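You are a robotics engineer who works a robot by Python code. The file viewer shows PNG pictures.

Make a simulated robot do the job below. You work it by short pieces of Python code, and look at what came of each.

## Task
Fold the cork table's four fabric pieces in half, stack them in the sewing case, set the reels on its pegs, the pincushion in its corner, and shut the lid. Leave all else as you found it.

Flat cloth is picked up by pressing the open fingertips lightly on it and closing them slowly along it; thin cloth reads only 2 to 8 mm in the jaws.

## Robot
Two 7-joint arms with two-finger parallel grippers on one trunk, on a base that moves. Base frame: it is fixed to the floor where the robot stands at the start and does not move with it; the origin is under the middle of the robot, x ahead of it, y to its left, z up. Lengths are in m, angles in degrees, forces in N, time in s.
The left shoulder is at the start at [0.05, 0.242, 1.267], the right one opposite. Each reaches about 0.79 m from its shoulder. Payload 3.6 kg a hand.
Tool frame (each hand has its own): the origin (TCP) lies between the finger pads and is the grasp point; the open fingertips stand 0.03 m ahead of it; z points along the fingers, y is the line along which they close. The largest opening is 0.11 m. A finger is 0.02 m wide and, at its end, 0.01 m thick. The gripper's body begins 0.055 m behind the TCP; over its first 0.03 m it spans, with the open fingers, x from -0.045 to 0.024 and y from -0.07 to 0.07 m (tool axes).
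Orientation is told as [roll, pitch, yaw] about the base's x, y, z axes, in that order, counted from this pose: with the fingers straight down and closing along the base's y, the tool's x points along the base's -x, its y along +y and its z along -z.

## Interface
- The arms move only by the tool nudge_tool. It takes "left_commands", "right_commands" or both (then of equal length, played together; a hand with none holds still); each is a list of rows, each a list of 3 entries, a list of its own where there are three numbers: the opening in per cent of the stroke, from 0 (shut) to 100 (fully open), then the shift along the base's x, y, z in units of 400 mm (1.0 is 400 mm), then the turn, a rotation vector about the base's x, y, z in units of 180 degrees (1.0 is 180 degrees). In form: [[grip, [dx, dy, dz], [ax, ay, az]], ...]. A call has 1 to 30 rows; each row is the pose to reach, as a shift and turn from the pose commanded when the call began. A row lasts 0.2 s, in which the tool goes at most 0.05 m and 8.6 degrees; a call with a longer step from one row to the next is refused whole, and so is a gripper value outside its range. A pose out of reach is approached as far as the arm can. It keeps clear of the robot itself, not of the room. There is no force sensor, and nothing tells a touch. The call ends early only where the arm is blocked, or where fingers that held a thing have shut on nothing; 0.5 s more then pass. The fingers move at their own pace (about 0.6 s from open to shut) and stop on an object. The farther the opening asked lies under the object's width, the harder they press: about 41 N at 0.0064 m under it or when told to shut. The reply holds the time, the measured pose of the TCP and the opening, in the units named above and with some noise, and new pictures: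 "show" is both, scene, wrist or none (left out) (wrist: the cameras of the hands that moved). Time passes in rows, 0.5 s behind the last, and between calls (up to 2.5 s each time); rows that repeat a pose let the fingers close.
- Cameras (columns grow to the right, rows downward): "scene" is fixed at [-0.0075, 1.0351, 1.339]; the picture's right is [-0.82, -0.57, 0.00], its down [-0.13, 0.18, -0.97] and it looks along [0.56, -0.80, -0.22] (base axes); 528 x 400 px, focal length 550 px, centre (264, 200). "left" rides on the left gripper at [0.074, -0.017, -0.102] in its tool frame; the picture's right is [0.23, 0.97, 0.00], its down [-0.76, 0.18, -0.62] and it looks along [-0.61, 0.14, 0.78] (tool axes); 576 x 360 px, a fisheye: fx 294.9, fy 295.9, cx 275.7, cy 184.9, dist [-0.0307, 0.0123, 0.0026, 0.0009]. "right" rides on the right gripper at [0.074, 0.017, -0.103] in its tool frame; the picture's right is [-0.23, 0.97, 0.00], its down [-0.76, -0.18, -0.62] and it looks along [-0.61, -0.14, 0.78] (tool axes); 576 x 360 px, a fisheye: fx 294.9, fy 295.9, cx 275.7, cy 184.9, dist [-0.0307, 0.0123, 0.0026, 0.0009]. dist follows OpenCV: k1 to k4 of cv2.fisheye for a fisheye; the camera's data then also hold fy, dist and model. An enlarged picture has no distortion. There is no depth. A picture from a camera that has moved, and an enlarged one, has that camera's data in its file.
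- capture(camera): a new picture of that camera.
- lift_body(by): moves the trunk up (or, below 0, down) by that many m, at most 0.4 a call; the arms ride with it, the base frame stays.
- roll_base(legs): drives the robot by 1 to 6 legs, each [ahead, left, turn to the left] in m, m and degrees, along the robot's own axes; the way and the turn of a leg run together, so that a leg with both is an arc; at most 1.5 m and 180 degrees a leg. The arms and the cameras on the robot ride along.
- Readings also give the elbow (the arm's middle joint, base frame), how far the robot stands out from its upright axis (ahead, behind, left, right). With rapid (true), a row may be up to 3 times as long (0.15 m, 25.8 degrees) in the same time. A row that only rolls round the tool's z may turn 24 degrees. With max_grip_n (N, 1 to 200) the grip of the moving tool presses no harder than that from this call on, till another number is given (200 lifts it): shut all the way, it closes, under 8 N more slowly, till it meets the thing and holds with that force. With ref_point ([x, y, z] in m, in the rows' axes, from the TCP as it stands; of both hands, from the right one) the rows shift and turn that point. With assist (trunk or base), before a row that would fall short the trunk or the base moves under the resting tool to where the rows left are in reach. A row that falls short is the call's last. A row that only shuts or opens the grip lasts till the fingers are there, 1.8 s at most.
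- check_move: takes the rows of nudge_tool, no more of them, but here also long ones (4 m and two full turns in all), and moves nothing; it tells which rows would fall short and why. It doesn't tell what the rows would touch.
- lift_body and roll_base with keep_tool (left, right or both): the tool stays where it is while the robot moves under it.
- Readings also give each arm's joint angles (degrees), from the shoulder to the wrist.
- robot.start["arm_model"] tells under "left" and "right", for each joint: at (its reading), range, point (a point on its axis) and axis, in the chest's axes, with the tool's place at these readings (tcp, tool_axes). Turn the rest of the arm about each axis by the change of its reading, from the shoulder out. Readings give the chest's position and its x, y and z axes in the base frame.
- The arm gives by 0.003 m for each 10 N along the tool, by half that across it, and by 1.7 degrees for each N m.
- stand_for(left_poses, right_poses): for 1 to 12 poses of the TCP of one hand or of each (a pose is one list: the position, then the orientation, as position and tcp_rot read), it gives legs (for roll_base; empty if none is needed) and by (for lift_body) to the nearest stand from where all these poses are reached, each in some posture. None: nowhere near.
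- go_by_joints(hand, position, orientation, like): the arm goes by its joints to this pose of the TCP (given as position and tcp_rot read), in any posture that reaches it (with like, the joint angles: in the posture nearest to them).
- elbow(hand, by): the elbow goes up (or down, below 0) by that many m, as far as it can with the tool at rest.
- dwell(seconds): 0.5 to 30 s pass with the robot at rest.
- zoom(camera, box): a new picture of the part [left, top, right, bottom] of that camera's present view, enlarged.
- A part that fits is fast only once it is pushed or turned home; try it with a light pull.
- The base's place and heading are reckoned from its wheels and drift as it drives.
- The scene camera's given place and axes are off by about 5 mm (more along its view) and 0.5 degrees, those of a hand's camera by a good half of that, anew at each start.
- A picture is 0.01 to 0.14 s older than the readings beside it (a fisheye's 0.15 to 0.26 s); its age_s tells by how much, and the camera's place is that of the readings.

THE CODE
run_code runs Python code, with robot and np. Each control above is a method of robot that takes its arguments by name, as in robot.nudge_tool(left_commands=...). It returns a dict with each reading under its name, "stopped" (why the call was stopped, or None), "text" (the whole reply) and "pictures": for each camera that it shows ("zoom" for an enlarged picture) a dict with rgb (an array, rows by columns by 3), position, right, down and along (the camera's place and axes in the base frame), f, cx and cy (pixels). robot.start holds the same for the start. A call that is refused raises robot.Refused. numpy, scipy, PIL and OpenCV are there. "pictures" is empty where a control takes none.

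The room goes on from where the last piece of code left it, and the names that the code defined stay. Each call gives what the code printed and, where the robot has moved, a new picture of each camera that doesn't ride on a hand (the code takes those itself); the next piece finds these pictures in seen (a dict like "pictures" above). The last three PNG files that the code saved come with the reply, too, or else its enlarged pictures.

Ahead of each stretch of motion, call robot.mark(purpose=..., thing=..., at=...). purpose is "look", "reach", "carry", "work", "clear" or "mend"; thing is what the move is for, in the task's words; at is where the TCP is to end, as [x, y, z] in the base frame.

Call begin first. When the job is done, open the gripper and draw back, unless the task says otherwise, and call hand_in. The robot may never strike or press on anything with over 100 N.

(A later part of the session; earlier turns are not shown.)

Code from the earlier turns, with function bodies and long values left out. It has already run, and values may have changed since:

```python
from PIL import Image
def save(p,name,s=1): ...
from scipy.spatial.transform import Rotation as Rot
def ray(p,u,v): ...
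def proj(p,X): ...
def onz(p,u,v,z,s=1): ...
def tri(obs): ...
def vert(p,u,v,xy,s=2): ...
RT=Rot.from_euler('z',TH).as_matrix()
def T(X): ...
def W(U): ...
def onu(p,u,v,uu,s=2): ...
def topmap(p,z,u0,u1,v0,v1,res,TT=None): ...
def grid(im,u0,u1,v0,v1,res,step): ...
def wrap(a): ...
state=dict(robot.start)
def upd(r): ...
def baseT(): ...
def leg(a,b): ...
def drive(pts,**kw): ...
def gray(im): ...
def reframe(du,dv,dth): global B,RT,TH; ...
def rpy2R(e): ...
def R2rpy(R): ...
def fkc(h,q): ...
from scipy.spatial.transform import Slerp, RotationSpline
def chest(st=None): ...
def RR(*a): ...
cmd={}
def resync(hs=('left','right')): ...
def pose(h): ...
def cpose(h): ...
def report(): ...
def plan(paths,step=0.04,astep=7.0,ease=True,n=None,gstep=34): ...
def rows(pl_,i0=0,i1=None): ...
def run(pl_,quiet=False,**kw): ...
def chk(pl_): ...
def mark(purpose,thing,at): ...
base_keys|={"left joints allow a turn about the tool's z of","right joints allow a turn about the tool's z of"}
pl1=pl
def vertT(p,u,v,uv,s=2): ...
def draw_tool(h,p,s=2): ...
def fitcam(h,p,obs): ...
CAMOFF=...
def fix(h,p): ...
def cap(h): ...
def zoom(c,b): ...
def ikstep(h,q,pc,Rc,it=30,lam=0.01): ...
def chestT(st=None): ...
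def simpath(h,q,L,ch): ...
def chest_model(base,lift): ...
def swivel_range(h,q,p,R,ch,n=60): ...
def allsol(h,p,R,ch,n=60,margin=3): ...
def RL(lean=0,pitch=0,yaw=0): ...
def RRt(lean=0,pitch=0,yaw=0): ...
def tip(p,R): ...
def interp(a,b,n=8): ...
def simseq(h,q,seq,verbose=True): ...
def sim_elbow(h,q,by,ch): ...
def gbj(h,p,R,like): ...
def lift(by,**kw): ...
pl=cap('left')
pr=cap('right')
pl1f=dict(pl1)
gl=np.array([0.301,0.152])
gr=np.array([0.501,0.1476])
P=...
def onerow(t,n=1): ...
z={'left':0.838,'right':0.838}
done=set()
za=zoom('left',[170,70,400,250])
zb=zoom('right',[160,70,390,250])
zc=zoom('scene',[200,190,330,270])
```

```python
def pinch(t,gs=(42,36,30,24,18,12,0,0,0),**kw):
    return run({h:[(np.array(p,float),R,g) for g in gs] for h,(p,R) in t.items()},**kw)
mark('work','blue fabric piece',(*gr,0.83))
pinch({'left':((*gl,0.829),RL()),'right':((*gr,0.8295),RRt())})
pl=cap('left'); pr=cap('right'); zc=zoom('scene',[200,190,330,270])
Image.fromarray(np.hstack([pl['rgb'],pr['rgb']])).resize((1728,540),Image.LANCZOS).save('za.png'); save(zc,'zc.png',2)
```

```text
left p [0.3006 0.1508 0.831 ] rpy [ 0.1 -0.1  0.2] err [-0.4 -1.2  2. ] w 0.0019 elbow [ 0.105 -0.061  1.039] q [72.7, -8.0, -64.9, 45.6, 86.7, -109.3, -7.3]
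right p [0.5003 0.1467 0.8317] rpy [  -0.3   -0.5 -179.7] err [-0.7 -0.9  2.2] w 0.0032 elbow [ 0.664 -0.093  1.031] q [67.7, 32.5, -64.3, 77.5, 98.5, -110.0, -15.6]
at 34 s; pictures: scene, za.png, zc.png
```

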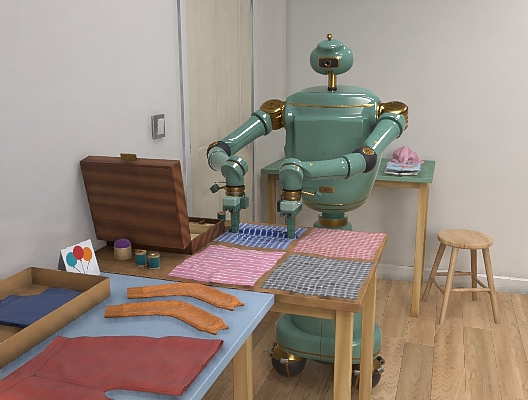

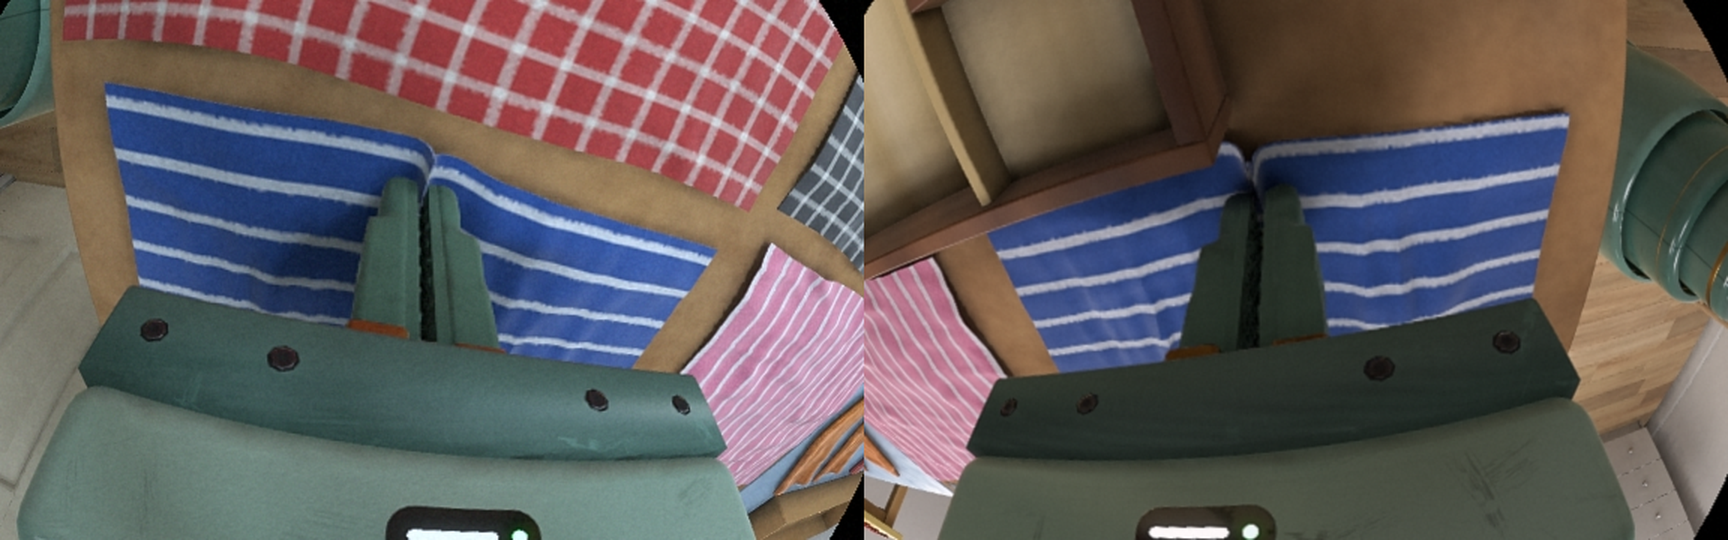

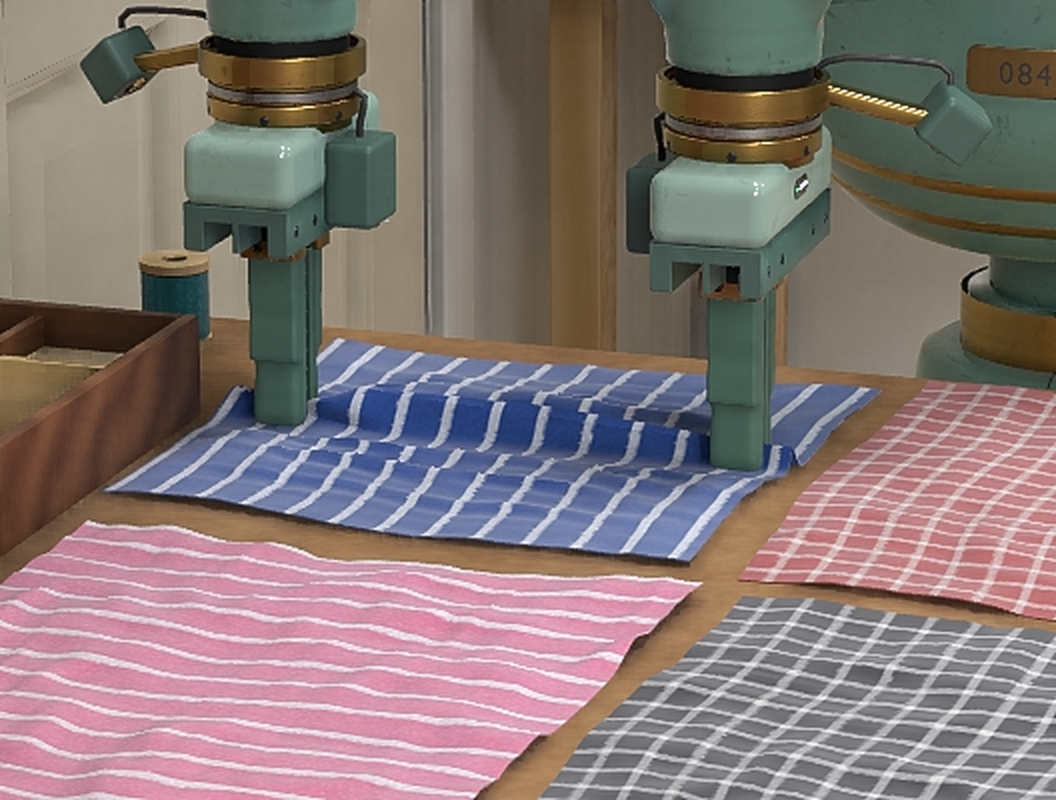

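```python
def chest_model(base,lift):
    pit=np.radians(4.85-46*lift); Rz=Rot.from_euler('z',base[2],degrees=True).as_matrix()
    return np.array([base[0],base[1],0])+Rz@np.array([0.031-0.26*lift,0,1.2686+lift]), Rz@Rot.from_euler('y',pit).as_matrix()
def mapb(p,R,bfrom,bto):
    Q=Rot.from_euler('z',bto[2]-bfrom[2],degrees=True).as_matrix()
    return Q@(np.array(p,float)-[bfrom[0],bfrom[1],0])+[bto[0],bto[1],0],Q@R
def tips(h): p,R=pose(h); return p+0.03*R[:,2]
def tipplan(paths,**kw):
    "like plan, but waypoints give the fingertip point and the path is made for it"
    keep=dict(cmd)
    for h in paths: cmd[h]=(cmd[h][0]+0.03*cmd[h][1][:,2],cmd[h][1])
    try: P=plan(paths,**kw)
    finally: cmd.update(keep)
    return {h:[(p-0.03*R[:,2],R,g) for p,R,g in L] for h,L in P.items()}
b0=baseT(); b1=(0.32,-0.26,71); print(tips('left'),tips('right'))
FF={'left':RL,'right':RRt}
path={}
for h,g,u in [('left',gl,0.565),('right',gr,0.765)]:
    p,R=mapb((u,0.345,0.99),FF[h](25,30),b1,b0); print(h,p)
    Rm=Slerp([0,1],Rot.from_matrix([FF[h](),R]))
    g3=np.array([*g,0.8])
    path[h]=[((*g,0.85),Rm(0.1).as_matrix(),0),((*(g+(p[:2]-g)*0.2),0.935),Rm(0.5).as_matrix(),0),(p,R,0)]
P=tipplan(path,step=0.03,astep=6)
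for h in P:
    o=simpath(h,state[h+'_joint angles'],P[h],chestT()); print(h,[int(a[0][5]) for a in o],o[-1][0].round(),o[-1][2])
print(np.array([np.linalg.norm((a[0]+.03*a[1][:,2])-(b[0]+.03*b[1][:,2])) for a,b in zip(P['left'],P['right'])]))
if chk(P):
    mark('work','blue fabric piece',P['right'][-1][0]); run(P)
pl=cap('left'); pr=cap('right'); zc=zoom('scene',[170,130,370,280])
Image.fromarray(np.hstack([pl['rgb'],pr['rgb']])).resize((1728,540),Image.LANCZOS).save('za.png'); save(zc,'zc.png',2)
```

```text
[0.3006 0.1508 0.801 ] [0.5    0.1469 0.8017]
left [0.314 0.237 0.99 ]
right [0.5029 0.3028 0.99  ]
left [-110, -114, -116, -116, -115, -113, -111, -108, -103, -99, -97] [ 78.   4. -57.  78.  68. -97.  10.] [ 0.0356 -0.0438  1.065 ]
right [-111, -114, -117, -120, -121, -122, -121, -118, -114, -108, -105] [  85.   24.  -65.   72.   69. -105.  -30.] [ 0.62   -0.0475  1.105 ]
[0.2    0.2    0.1999 0.1992 0.1984 0.1977 0.197  0.1969 0.1976 0.1989 0.2   ]
11 rows: every row is in reach
left p [0.3063 0.2205 1.0136] rpy [ 32.4 -21.2   6. ] err [-0.2  0.5  0.1] w 0.0019 elbow [ 0.035 -0.042  1.066] q [78.0, 4.5, -57.7, 77.9, 68.0, -97.7, 9.9]
right p [0.4945 0.2862 1.0132] rpy [ -32.5   21.5 -173.8] err [-0.9  0.5 -0.3] w 0.0029 elbow [ 0.621 -0.047  1.106] q [85.5, 24.2, -65.8, 72.3, 70.0, -105.0, -29.0]
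at 37 s; pictures: scene, za.png, zc.png
```

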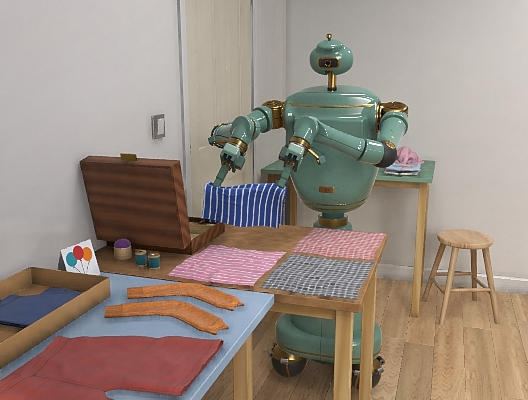

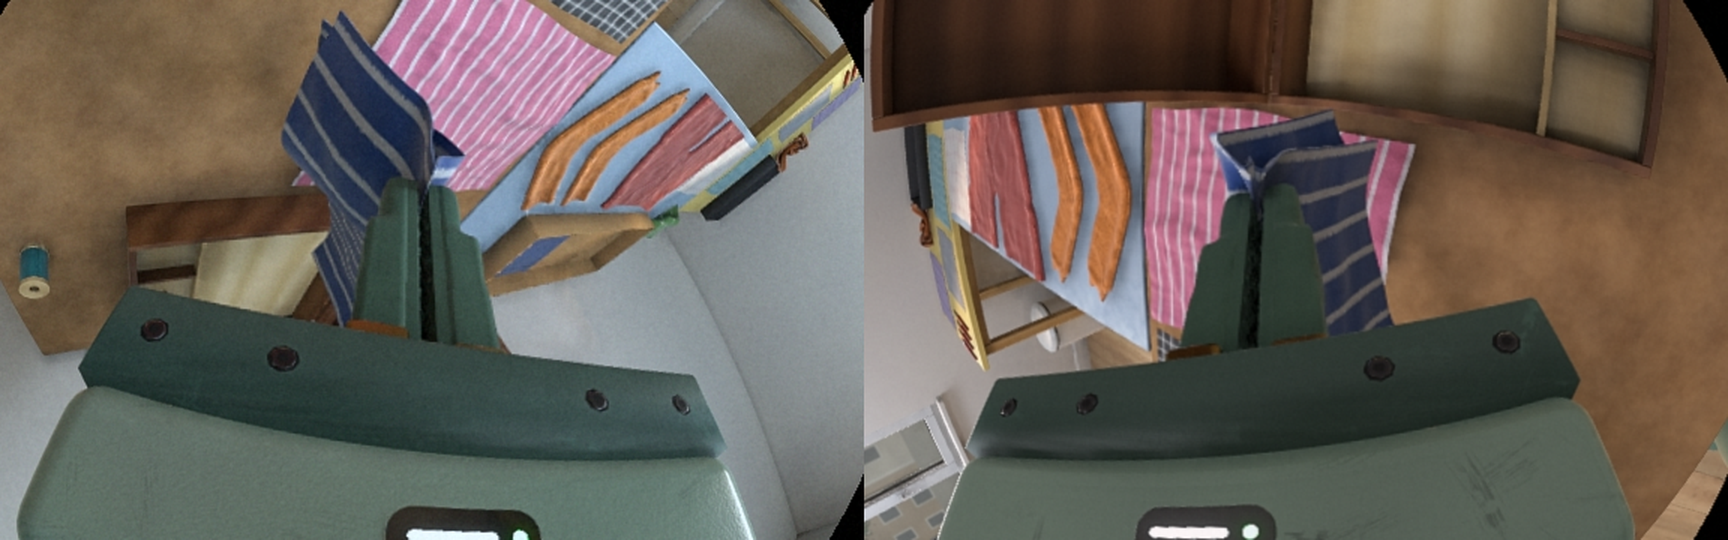

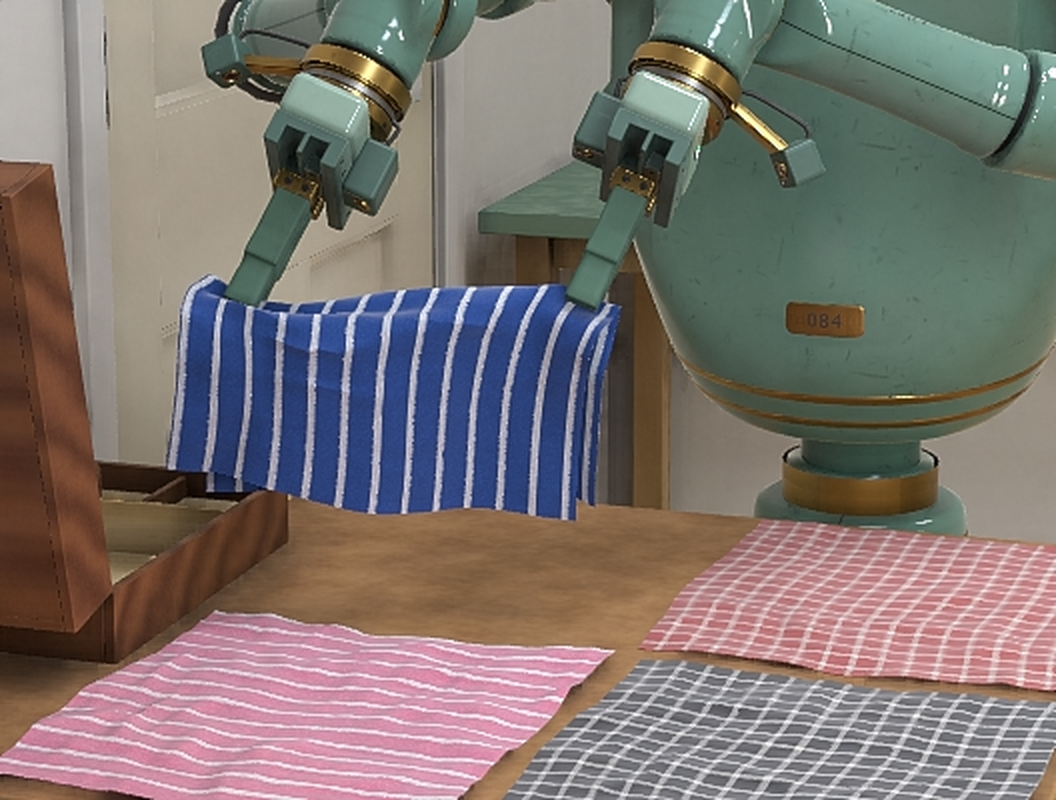

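```python
o=swivel_range('right',state['right_joint angles'],*pose('right'),chestT())
for qq,e in o[::3]: print(qq.round(),e.round(3))
def elbow(h,by):
    r=upd(robot.elbow(hand=h,by=by)); print('stopped',r['stopped'],{k:v for k,v in r.items() if k not in base_keys}); report(); return r
mark('carry','blue fabric piece',(0.755,0.33,1.013))
elbow('right',-0.085)
q=simseq('right',state['right_joint angles'],[(n,tip(p,RRt(25,30)),RRt(25,30),b1,-0.1) for n,p in [('pre',(0.765,0.345,0.99)),('start',(0.79,0.385,0.93)),('end',(0.79,0.255,0.825)),('out',(0.74,0.26,0.93))]])
```

```text
[ 126.   14. -143.   72.  105.  -56.  -27.] [ 0.576 -0.051  1.283]
[ 121.   19. -131.   72.   98.  -65.  -25.] [ 0.599 -0.048  1.259]
[ 115.   23. -118.   72.   92.  -74.  -24.] [ 0.617 -0.046  1.231]
[ 108.   26. -106.   72.   87.  -83.  -24.] [ 0.628 -0.045  1.201]
[100.  27. -92.  72.  82. -91. -25.] [ 0.632 -0.044  1.17 ]
[ 93.  26. -79.  72.  76. -98. -27.] [ 0.63  -0.045  1.138]
[  86.   24.  -66.   72.   70. -105.  -29.] [ 0.621 -0.046  1.106]
[  79.   20.  -53.   72.   63. -111.  -33.] [ 0.605 -0.049  1.077]
[  73.   15.  -40.   72.   54. -115.  -38.] [ 0.583 -0.052  1.051]
[  69.    9.  -29.   72.   45. -117.  -44.] [ 0.556 -0.056  1.031]
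[  66.    3.  -18.   72.   35. -117.  -52.] [ 0.526 -0.06   1.018]
[  65.   -3.   -9.   72.   24. -115.  -60.] [ 0.496 -0.064  1.012]
[  64.  -10.    0.   72.   13. -112.  -68.] [ 0.466 -0.069  1.013]
[  65.  -16.   10.   72.    2. -108.  -76.] [ 0.438 -0.072  1.018]
stopped None {}
left p [0.3061 0.2202 1.0126] rpy [ 32.3 -21.1   6. ] err [-0.4  0.2 -0.9] w 0.0019 elbow [ 0.035 -0.042  1.065] q [78.0, 4.5, -57.7, 77.9, 68.1, -97.8, 10.0]
right p [0.4955 0.286  1.0122] rpy [ -32.4   21.2 -173.7] err [ 0.1  0.2 -1.3] w 0.0029 elbow [ 0.543 -0.059  1.023] q [67.5, 6.8, -23.9, 72.4, 40.7, -117.5, -47.8]
right pre err 0.000 [  68.    6.  -24.   71.   40. -117.  -47.] elbow [ 0.685 -0.01   1.026] max u 0.685
right start err 0.000 [ 73.   6. -32.  50.  34. -93. -55.] elbow [0.686 0.001 1.049] max u 0.689
right end err 0.000 [  42.   20.  -29.   89.   35. -100.  -47.] elbow [ 0.724 -0.125  0.93 ] max u 0.724
right out err 0.000 [  48.   10.  -22.   98.   43. -129.  -40.] elbow [ 0.682 -0.077  0.941] max u 0.720
at 38 s; pictures: scene
```

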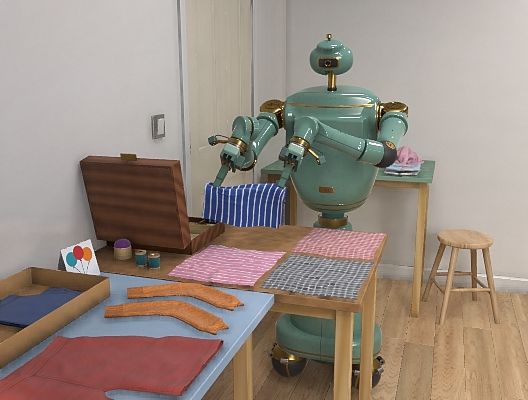

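```python
def drive(pts,**kw):
    a=baseT(); legs=[]
    for b in pts: legs.append(leg(np.array(a,float),np.array(b,float))); a=b
    r=upd(robot.roll_base(legs=legs,**kw)); 
    k=kw.get('keep_tool'); resync([h for h in('left','right') if k not in(h,'both')])
    print(legs,'stopped',r['stopped'],{k:v for k,v in r.items() if k not in base_keys},'base',baseT()); report(); return r
def look(box=[120,120,320,280]):
    global pl,pr,zc
    pl=cap('left'); pr=cap('right'); zc=zoom('scene',box)
    save(pl,'l.png',2); save(pr,'r.png',2); save(zc,'zc.png',2)
mark('carry','blue fabric piece',(0.755,0.33,1.013))
drive([b1]); look(); print(tips('left'),tips('right'))
```

```text
[[0.1599, -0.0127, -19.2]] stopped None {} base [ 0.3134 -0.2646 71.3   ]
left p [0.5483 0.3278 1.0128] rpy [ 32.5 -21.6 -13. ] err [0. 0. 0.] w 0.0019 elbow [0.206 0.169 1.064] q [77.7, 4.8, -57.6, 78.5, 67.8, -97.5, 10.2]
right p [0.749  0.3284 1.0128] rpy [-32.5  21.3 167.3] err [0. 0. 0.] w 0.0027 elbow [ 0.683 -0.012  1.023] q [67.5, 6.9, -24.0, 72.6, 40.9, -117.7, -47.6]
[0.561  0.3414 0.9893] [0.7615 0.3421 0.9892]
at 42 s; pictures: scene, l.png, r.png, zc.png
```

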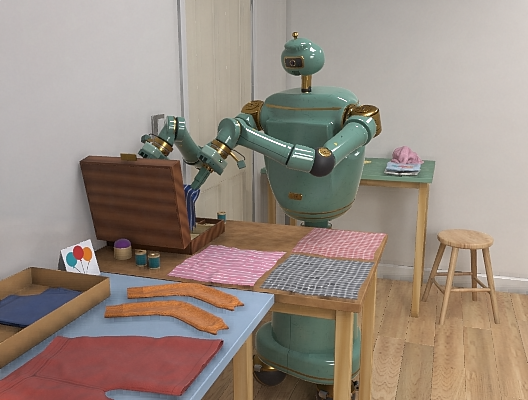

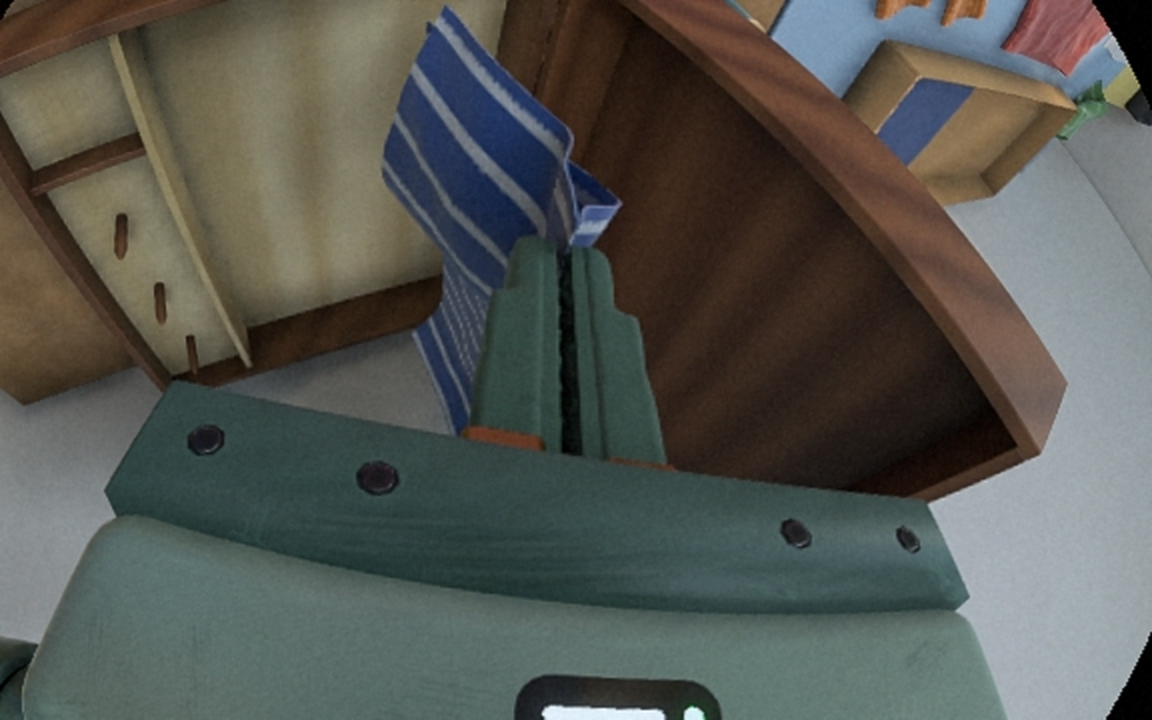

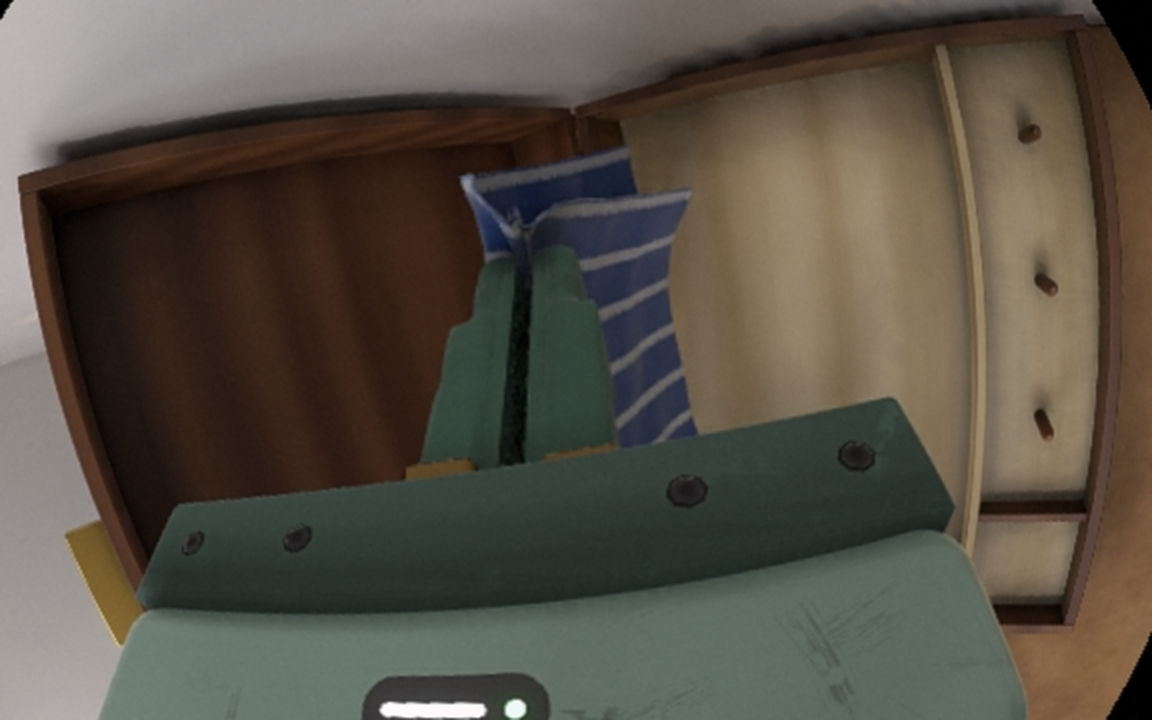

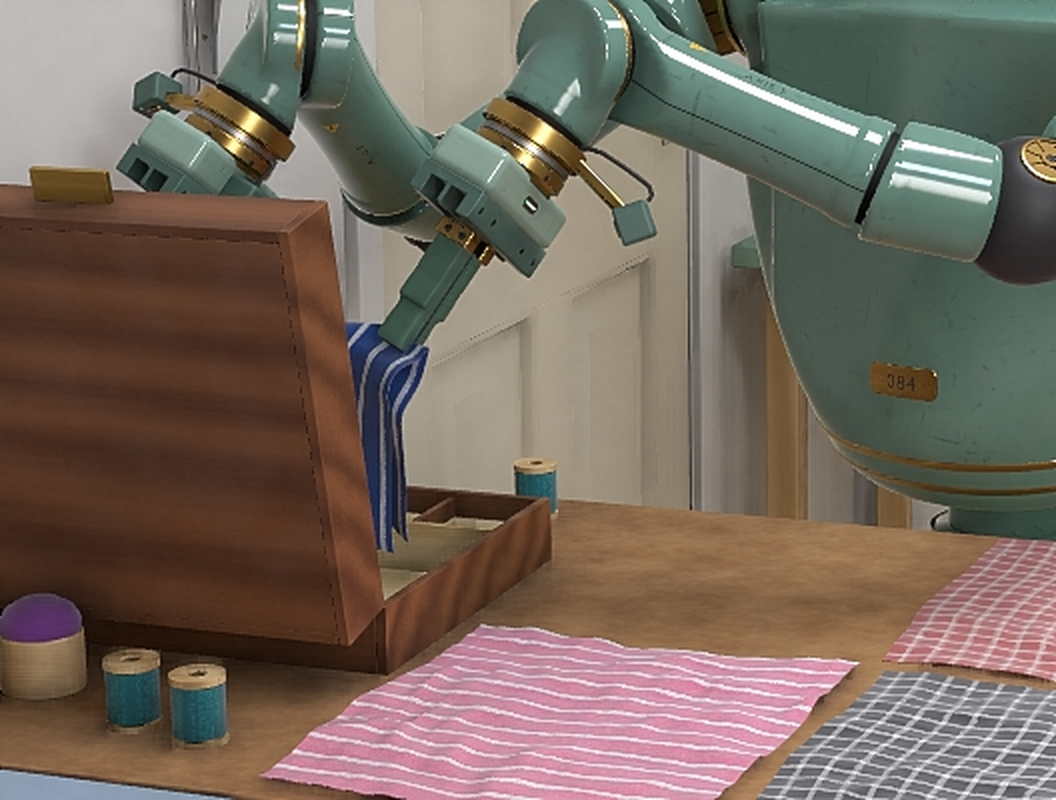

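```python
ZR=0.843
print('R rim FR,FL,BR',[T(onz(pr,u,v,ZR,2)) for u,v in [(1082,15),(1073,630),(575,108)]],'div',[T(onz(pr,u,v,ZR-0.003,2)) for u,v in [(941,46),(970,540)]])
print('L rim FR, iL, div',[T(onz(pl,u,v,ZR,2)) for u,v in [(166,392),(117,35),(246,365),(0,78),(217,0),(415,328),(555,25)]])
for n,o in dict(FR=[(pl,166,392,2),(pr,1082,15,2)],p1=[(pl,120,258,2),(pr,1048,437,2)],p2=[(pl,161,323,2),(pr,1053,292,2)],div=[(pl,246,365,2),(pr,941,46,2)],lidTR=[(pl,0,0,2),(pr,20,176,2)],clothR=[(pl,413,331,2),(pr,691,188,2)]).items():
    X,e=tri(o); print(n,T(X),e)
for n,(u,v) in dict(a=(390,548),b=(406,538)).items():
    for k in [(447,8),(434,19)]:
        X,e=tri([(zc,u,v,2),(pl,*k,2)]); print(n,k,T(X),e)
print([T(onz(pl,*k,0.865,2)) for k in [(447,8),(434,19),(384,178)]],[T(onz(pr,*k,0.865,2)) for k in [(627,147),(691,188)]])
```

```text
R rim FR,FL,BR [array([0.8379, 0.1527, 0.843 ]), array([0.5433, 0.1495, 0.843 ]), array([0.8379, 0.4068, 0.843 ])] div [array([0.8304, 0.2215, 0.84  ]), array([0.5995, 0.2215, 0.84  ])]
L rim FR, iL, div [array([0.8221, 0.1522, 0.843 ]), array([0.5477, 0.2252, 0.843 ]), array([0.8214, 0.2194, 0.843 ]), array([0.5462, 0.1738, 0.843 ]), array([0.5455, 0.2657, 0.843 ]), array([0.8432, 0.3528, 0.843 ]), array([0.5823, 0.4129, 0.843 ])]
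FR [0.8403 0.1475 0.8325] [0.0014, 0.0014]
p1 [0.6607 0.1878 0.852 ] [0.0007, 0.0007]
p2 [0.7246 0.1877 0.8527] [0.0007, 0.0007]
div [0.8307 0.2196 0.8378] [0.0017, 0.0017]
lidTR [0.6082 0.2075 1.0481] [0.1619, 0.1619]
clothR [0.7826 0.3396 0.8767] [0.0005, 0.0005]
a (447, 8) [0.5817 0.3579 0.8734] [0.0275, 0.0275]
a (434, 19) [0.5853 0.3527 0.8722] [0.026, 0.026]
b (447, 8) [0.5748 0.3544 0.8804] [0.0252, 0.0252]
b (434, 19) [0.5783 0.3495 0.8793] [0.0237, 0.0237]
[array([0.5551, 0.3507, 0.865 ]), array([0.5597, 0.3459, 0.865 ]), array([0.6456, 0.3271, 0.865 ])] [array([0.8074, 0.3708, 0.865 ]), array([0.783 , 0.3437, 0.865 ])]
at 42 s; pictures: none, as the robot has not moved
```

```python
def lay(ul,ur,dv,floor,L=0.117,vend=0.266,dvr=0):
    path={}
    for h,u,d in [('left',ul,dv),('right',ur,dv+dvr)]:
        F=FF[h]; zt=floor+L
        path[h]=[((u,0.362+d,max(zt+0.035,0.965)),F(25,30),0),((u,0.388+d,zt+0.008),F(25,30),0),((u,0.372+d,zt-0.011),F(25,29),0),((u,0.32+d,floor+0.064),F(25,26),0),((u,vend+d,max(floor+0.018,0.830)),F(25,22),0)]
    P=tipplan(path,step=0.018)
    o=simpath('right',state['right_joint angles'],P['right'],chestT()); print('elbow u max',max(a[2][0] for a in o).round(3),[int(a[0][5]) for a in o])
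    return P
P=lay(0.586,0.786,0,0.806)
if chk(P):
    mark('carry','blue fabric piece',P['right'][-1][0]); run(P); look([130,150,290,280])
```

```text
elbow u max 0.707 [-114, -109, -104, -98, -92, -92, -94, -97, -99, -101, -103, -105, -106, -107, -108]
15 rows: every row is in reach
left p [0.5741 0.255  0.8551] rpy [ 23.9 -22.9  -9.7] err [ 0.8 -0.9 -0.1] w 0.0019 elbow [0.215 0.123 0.985] q [61.9, 0.8, -64.2, 75.6, 55.0, -85.0, 11.7]
right p [0.7736 0.2556 0.8556] rpy [-23.9  22.9 170.3] err [ 0.3 -0.2  0.4] w 0.0027 elbow [ 0.705 -0.09   0.945] q [48.5, 15.7, -27.0, 80.1, 38.5, -109.1, -49.3]
at 46 s; pictures: scene, l.png, r.png, zc.png
```

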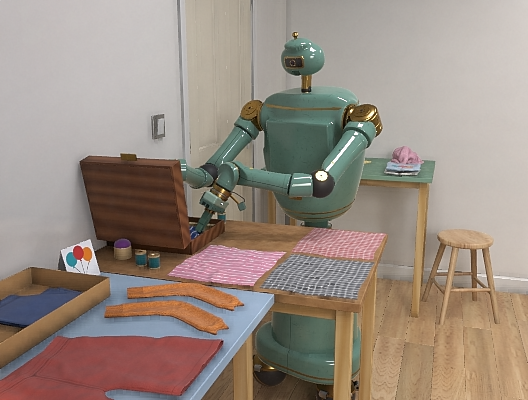

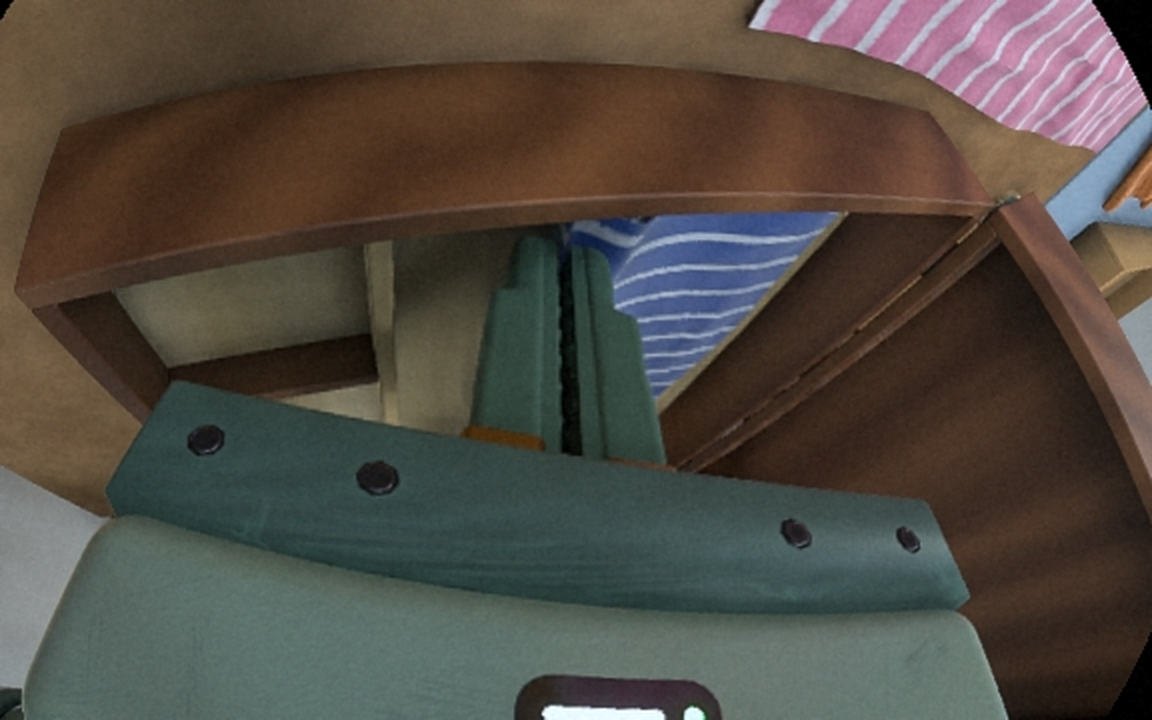

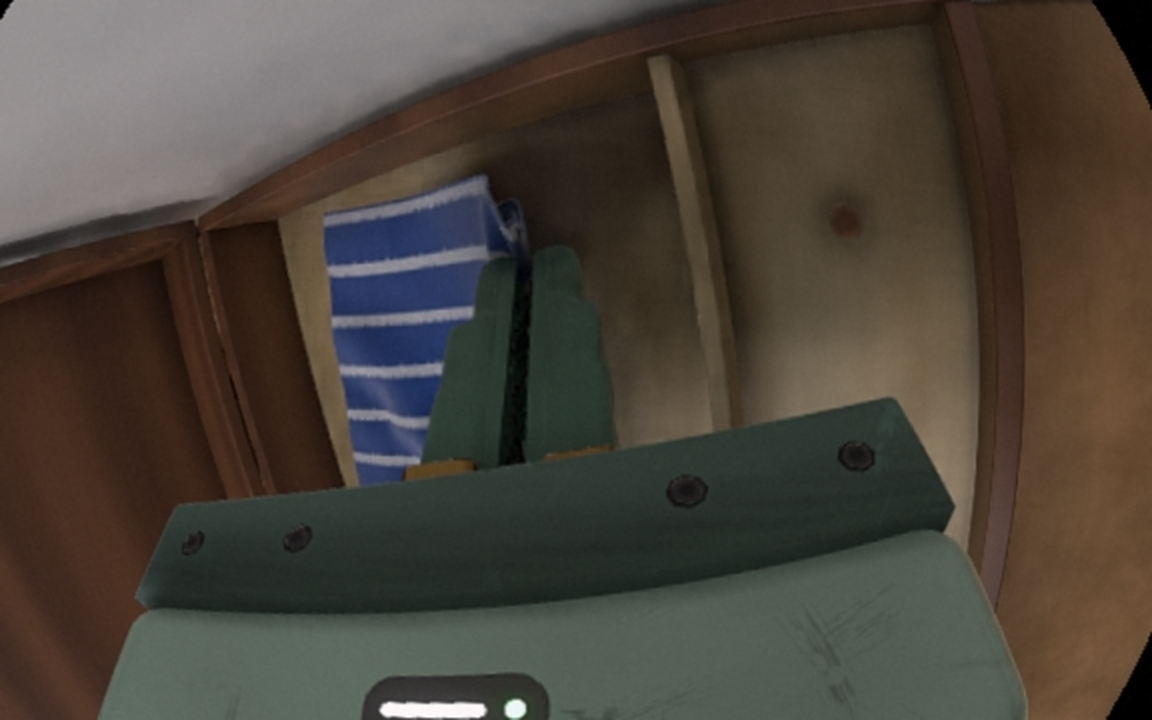

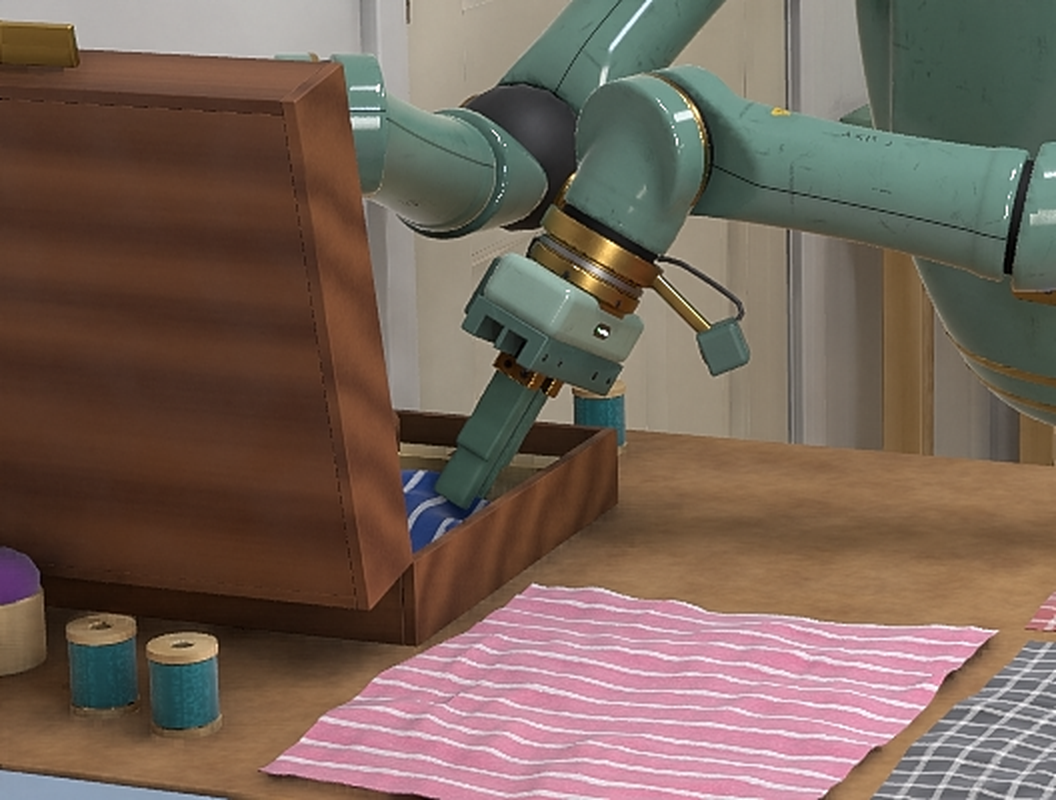

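```python
def release(ul,ur,v,z,vp=None):
    path={}
    for h,u in [('left',ul),('right',ur)]:
        R=FF[h](25,22); p=np.array([u,v,z]); path[h]=[(p-0.03*R[:,2],R,0)]*2+[(p-0.03*R[:,2],R,22)]*3
    return path
def retreat(ul,ur,v,z,end):
    path={}
    for h,u in [('left',ul),('right',ur)]:
        R=FF[h](25,22); p=np.array([u,v,z]); path[h]=[(p+[-0.012,-0.006,0.04],R,22)]+end[h]
    return tipplan(path,step=0.035)
mark('carry','blue fabric piece',tip((0.786,0.256,0.828),RRt(25,22)))
P=release(0.586,0.786,0.256,0.828); run({h:L[:2] for h,L in P.items()},quiet=True)
mark('clear','blue fabric piece',tip((0.68,0.27,0.95),RRt(20,25)))
run({h:L[2:] for h,L in P.items()})
P=retreat(0.586,0.786,0.256,0.828,{'left':[((0.47,0.25,0.94),RL(22,15),48)],'right':[((0.69,0.27,0.95),RRt(18,25),48)]})
o=simpath('right',state['right_joint angles'],P['right'],chestT()); print('elbow u max',max(a[2][0] for a in o).round(3),[int(a[0][5]) for a in o])
if chk(P): run(P); look([130,150,290,280])
```

```text
left p [0.5732 0.2466 0.8535] rpy [ 23.9 -22.9  -9.7] err [-0.1  0.7  0.3] w 0.0235 elbow [0.212 0.12  0.981] q [61.0, 1.1, -64.6, 77.5, 54.5, -86.2, 13.3]
right p [0.7735 0.246  0.8532] rpy [-24.   23.3 170.2] err [ 0.1  0.2 -0. ] w 0.0238 elbow [ 0.707 -0.099  0.94 ] q [46.6, 16.5, -26.7, 82.8, 38.5, -110.1, -48.7]
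elbow u max 0.704 [-114, -121, -127, -133, -138, -141, -142]
7 rows: every row is in reach
left p [0.4591 0.2427 0.9669] rpy [ 16.1 -21.3  -6.2] err [ 0.3 -0.1  0. ] w 0.0525 elbow [0.125 0.164 1.019] q [67.6, 18.5, -55.8, 104.2, 88.0, -114.7, 29.9]
right p [0.6807 0.2578 0.9763] rpy [-25.9  16.4 172.3] err [-0.  -0.2  0.4] w 0.0529 elbow [ 0.635 -0.043  0.957] q [52.7, -0.4, -16.9, 93.9, 50.2, -142.8, -36.8]
at 49 s; pictures: scene, l.png, r.png, zc.png
```

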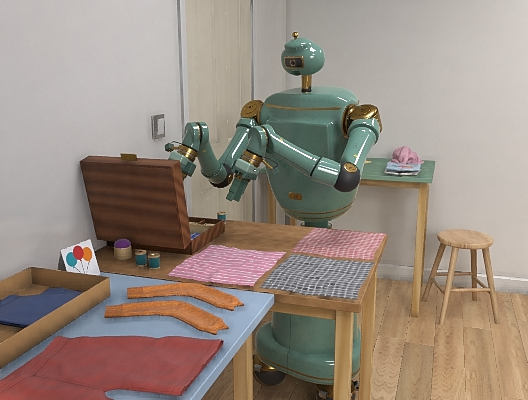

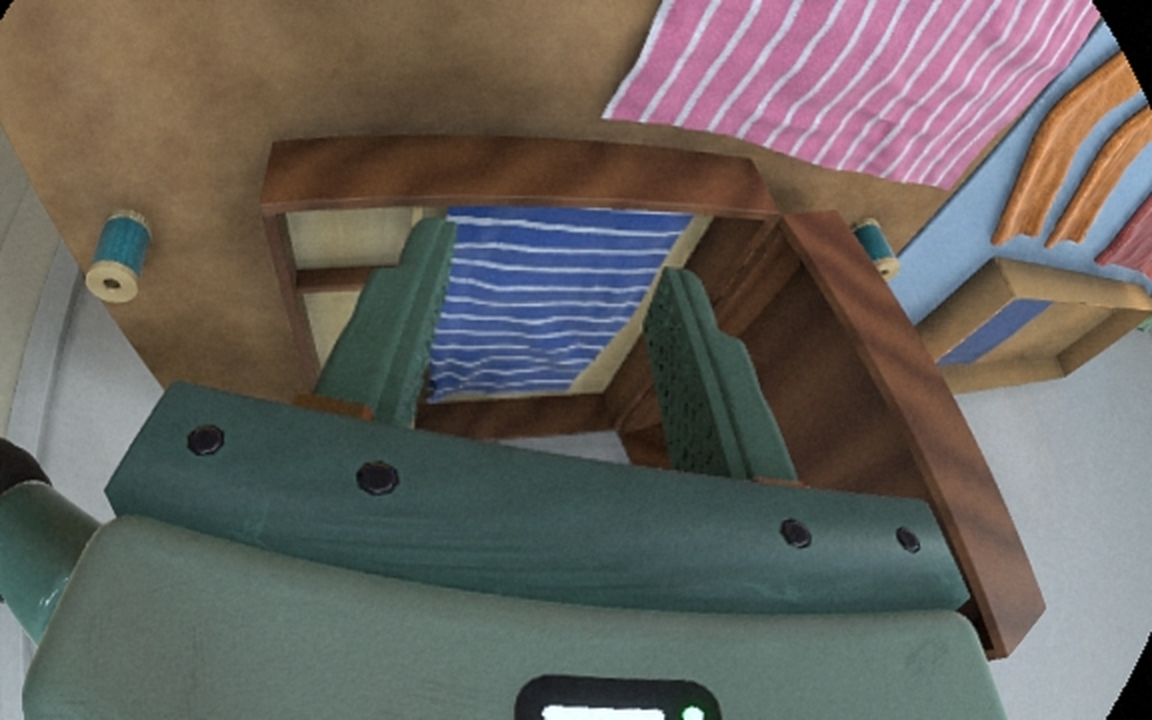

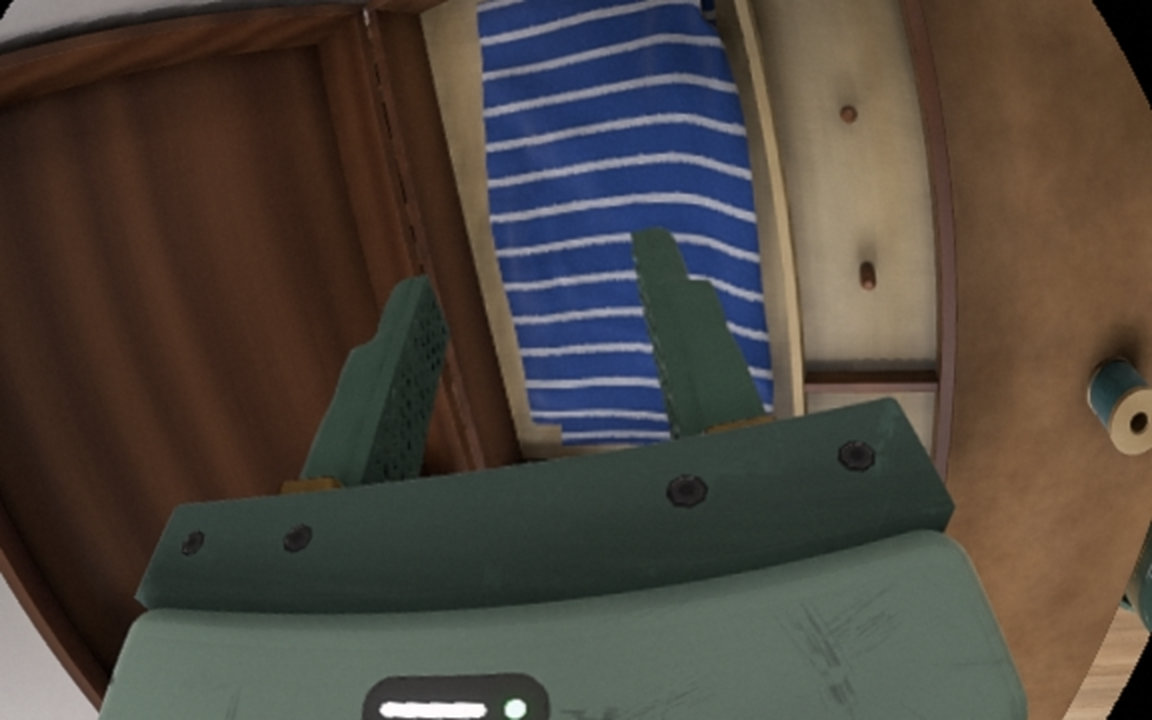

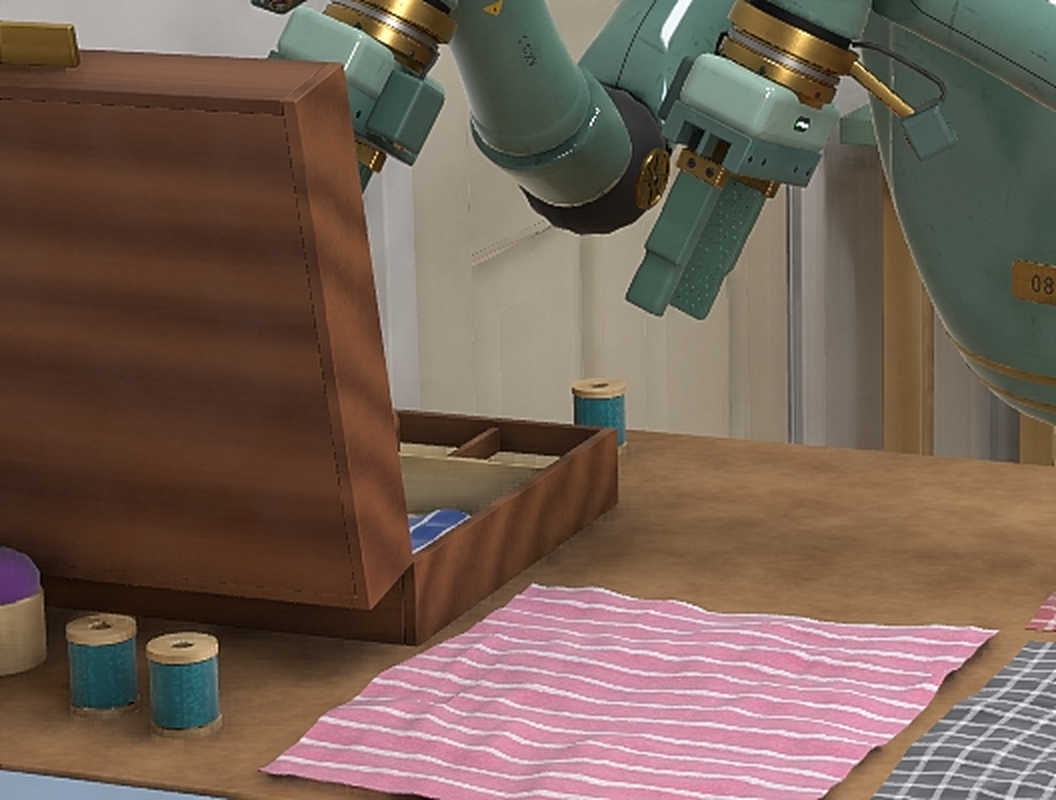

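```python
za=zoom('right',[170,0,420,230]); zb=zoom('right',[200,0,380,60]); zl=zoom('left',[200,90,360,220])
a=(0.52,0.86,0.13,0.43,0.0004)
zw=zoom('right',[100,0,500,100])
save(za,'za.png',2); save(zl,'zb.png',2)
Image.fromarray(np.hstack([grid(topmap(za,0.81,*a),*a,0.05),grid(topmap(zw,0.81,*a),*a,0.05)])).save('m.png')
```

```text
at 49 s; pictures: za.png, zb.png, m.png
```

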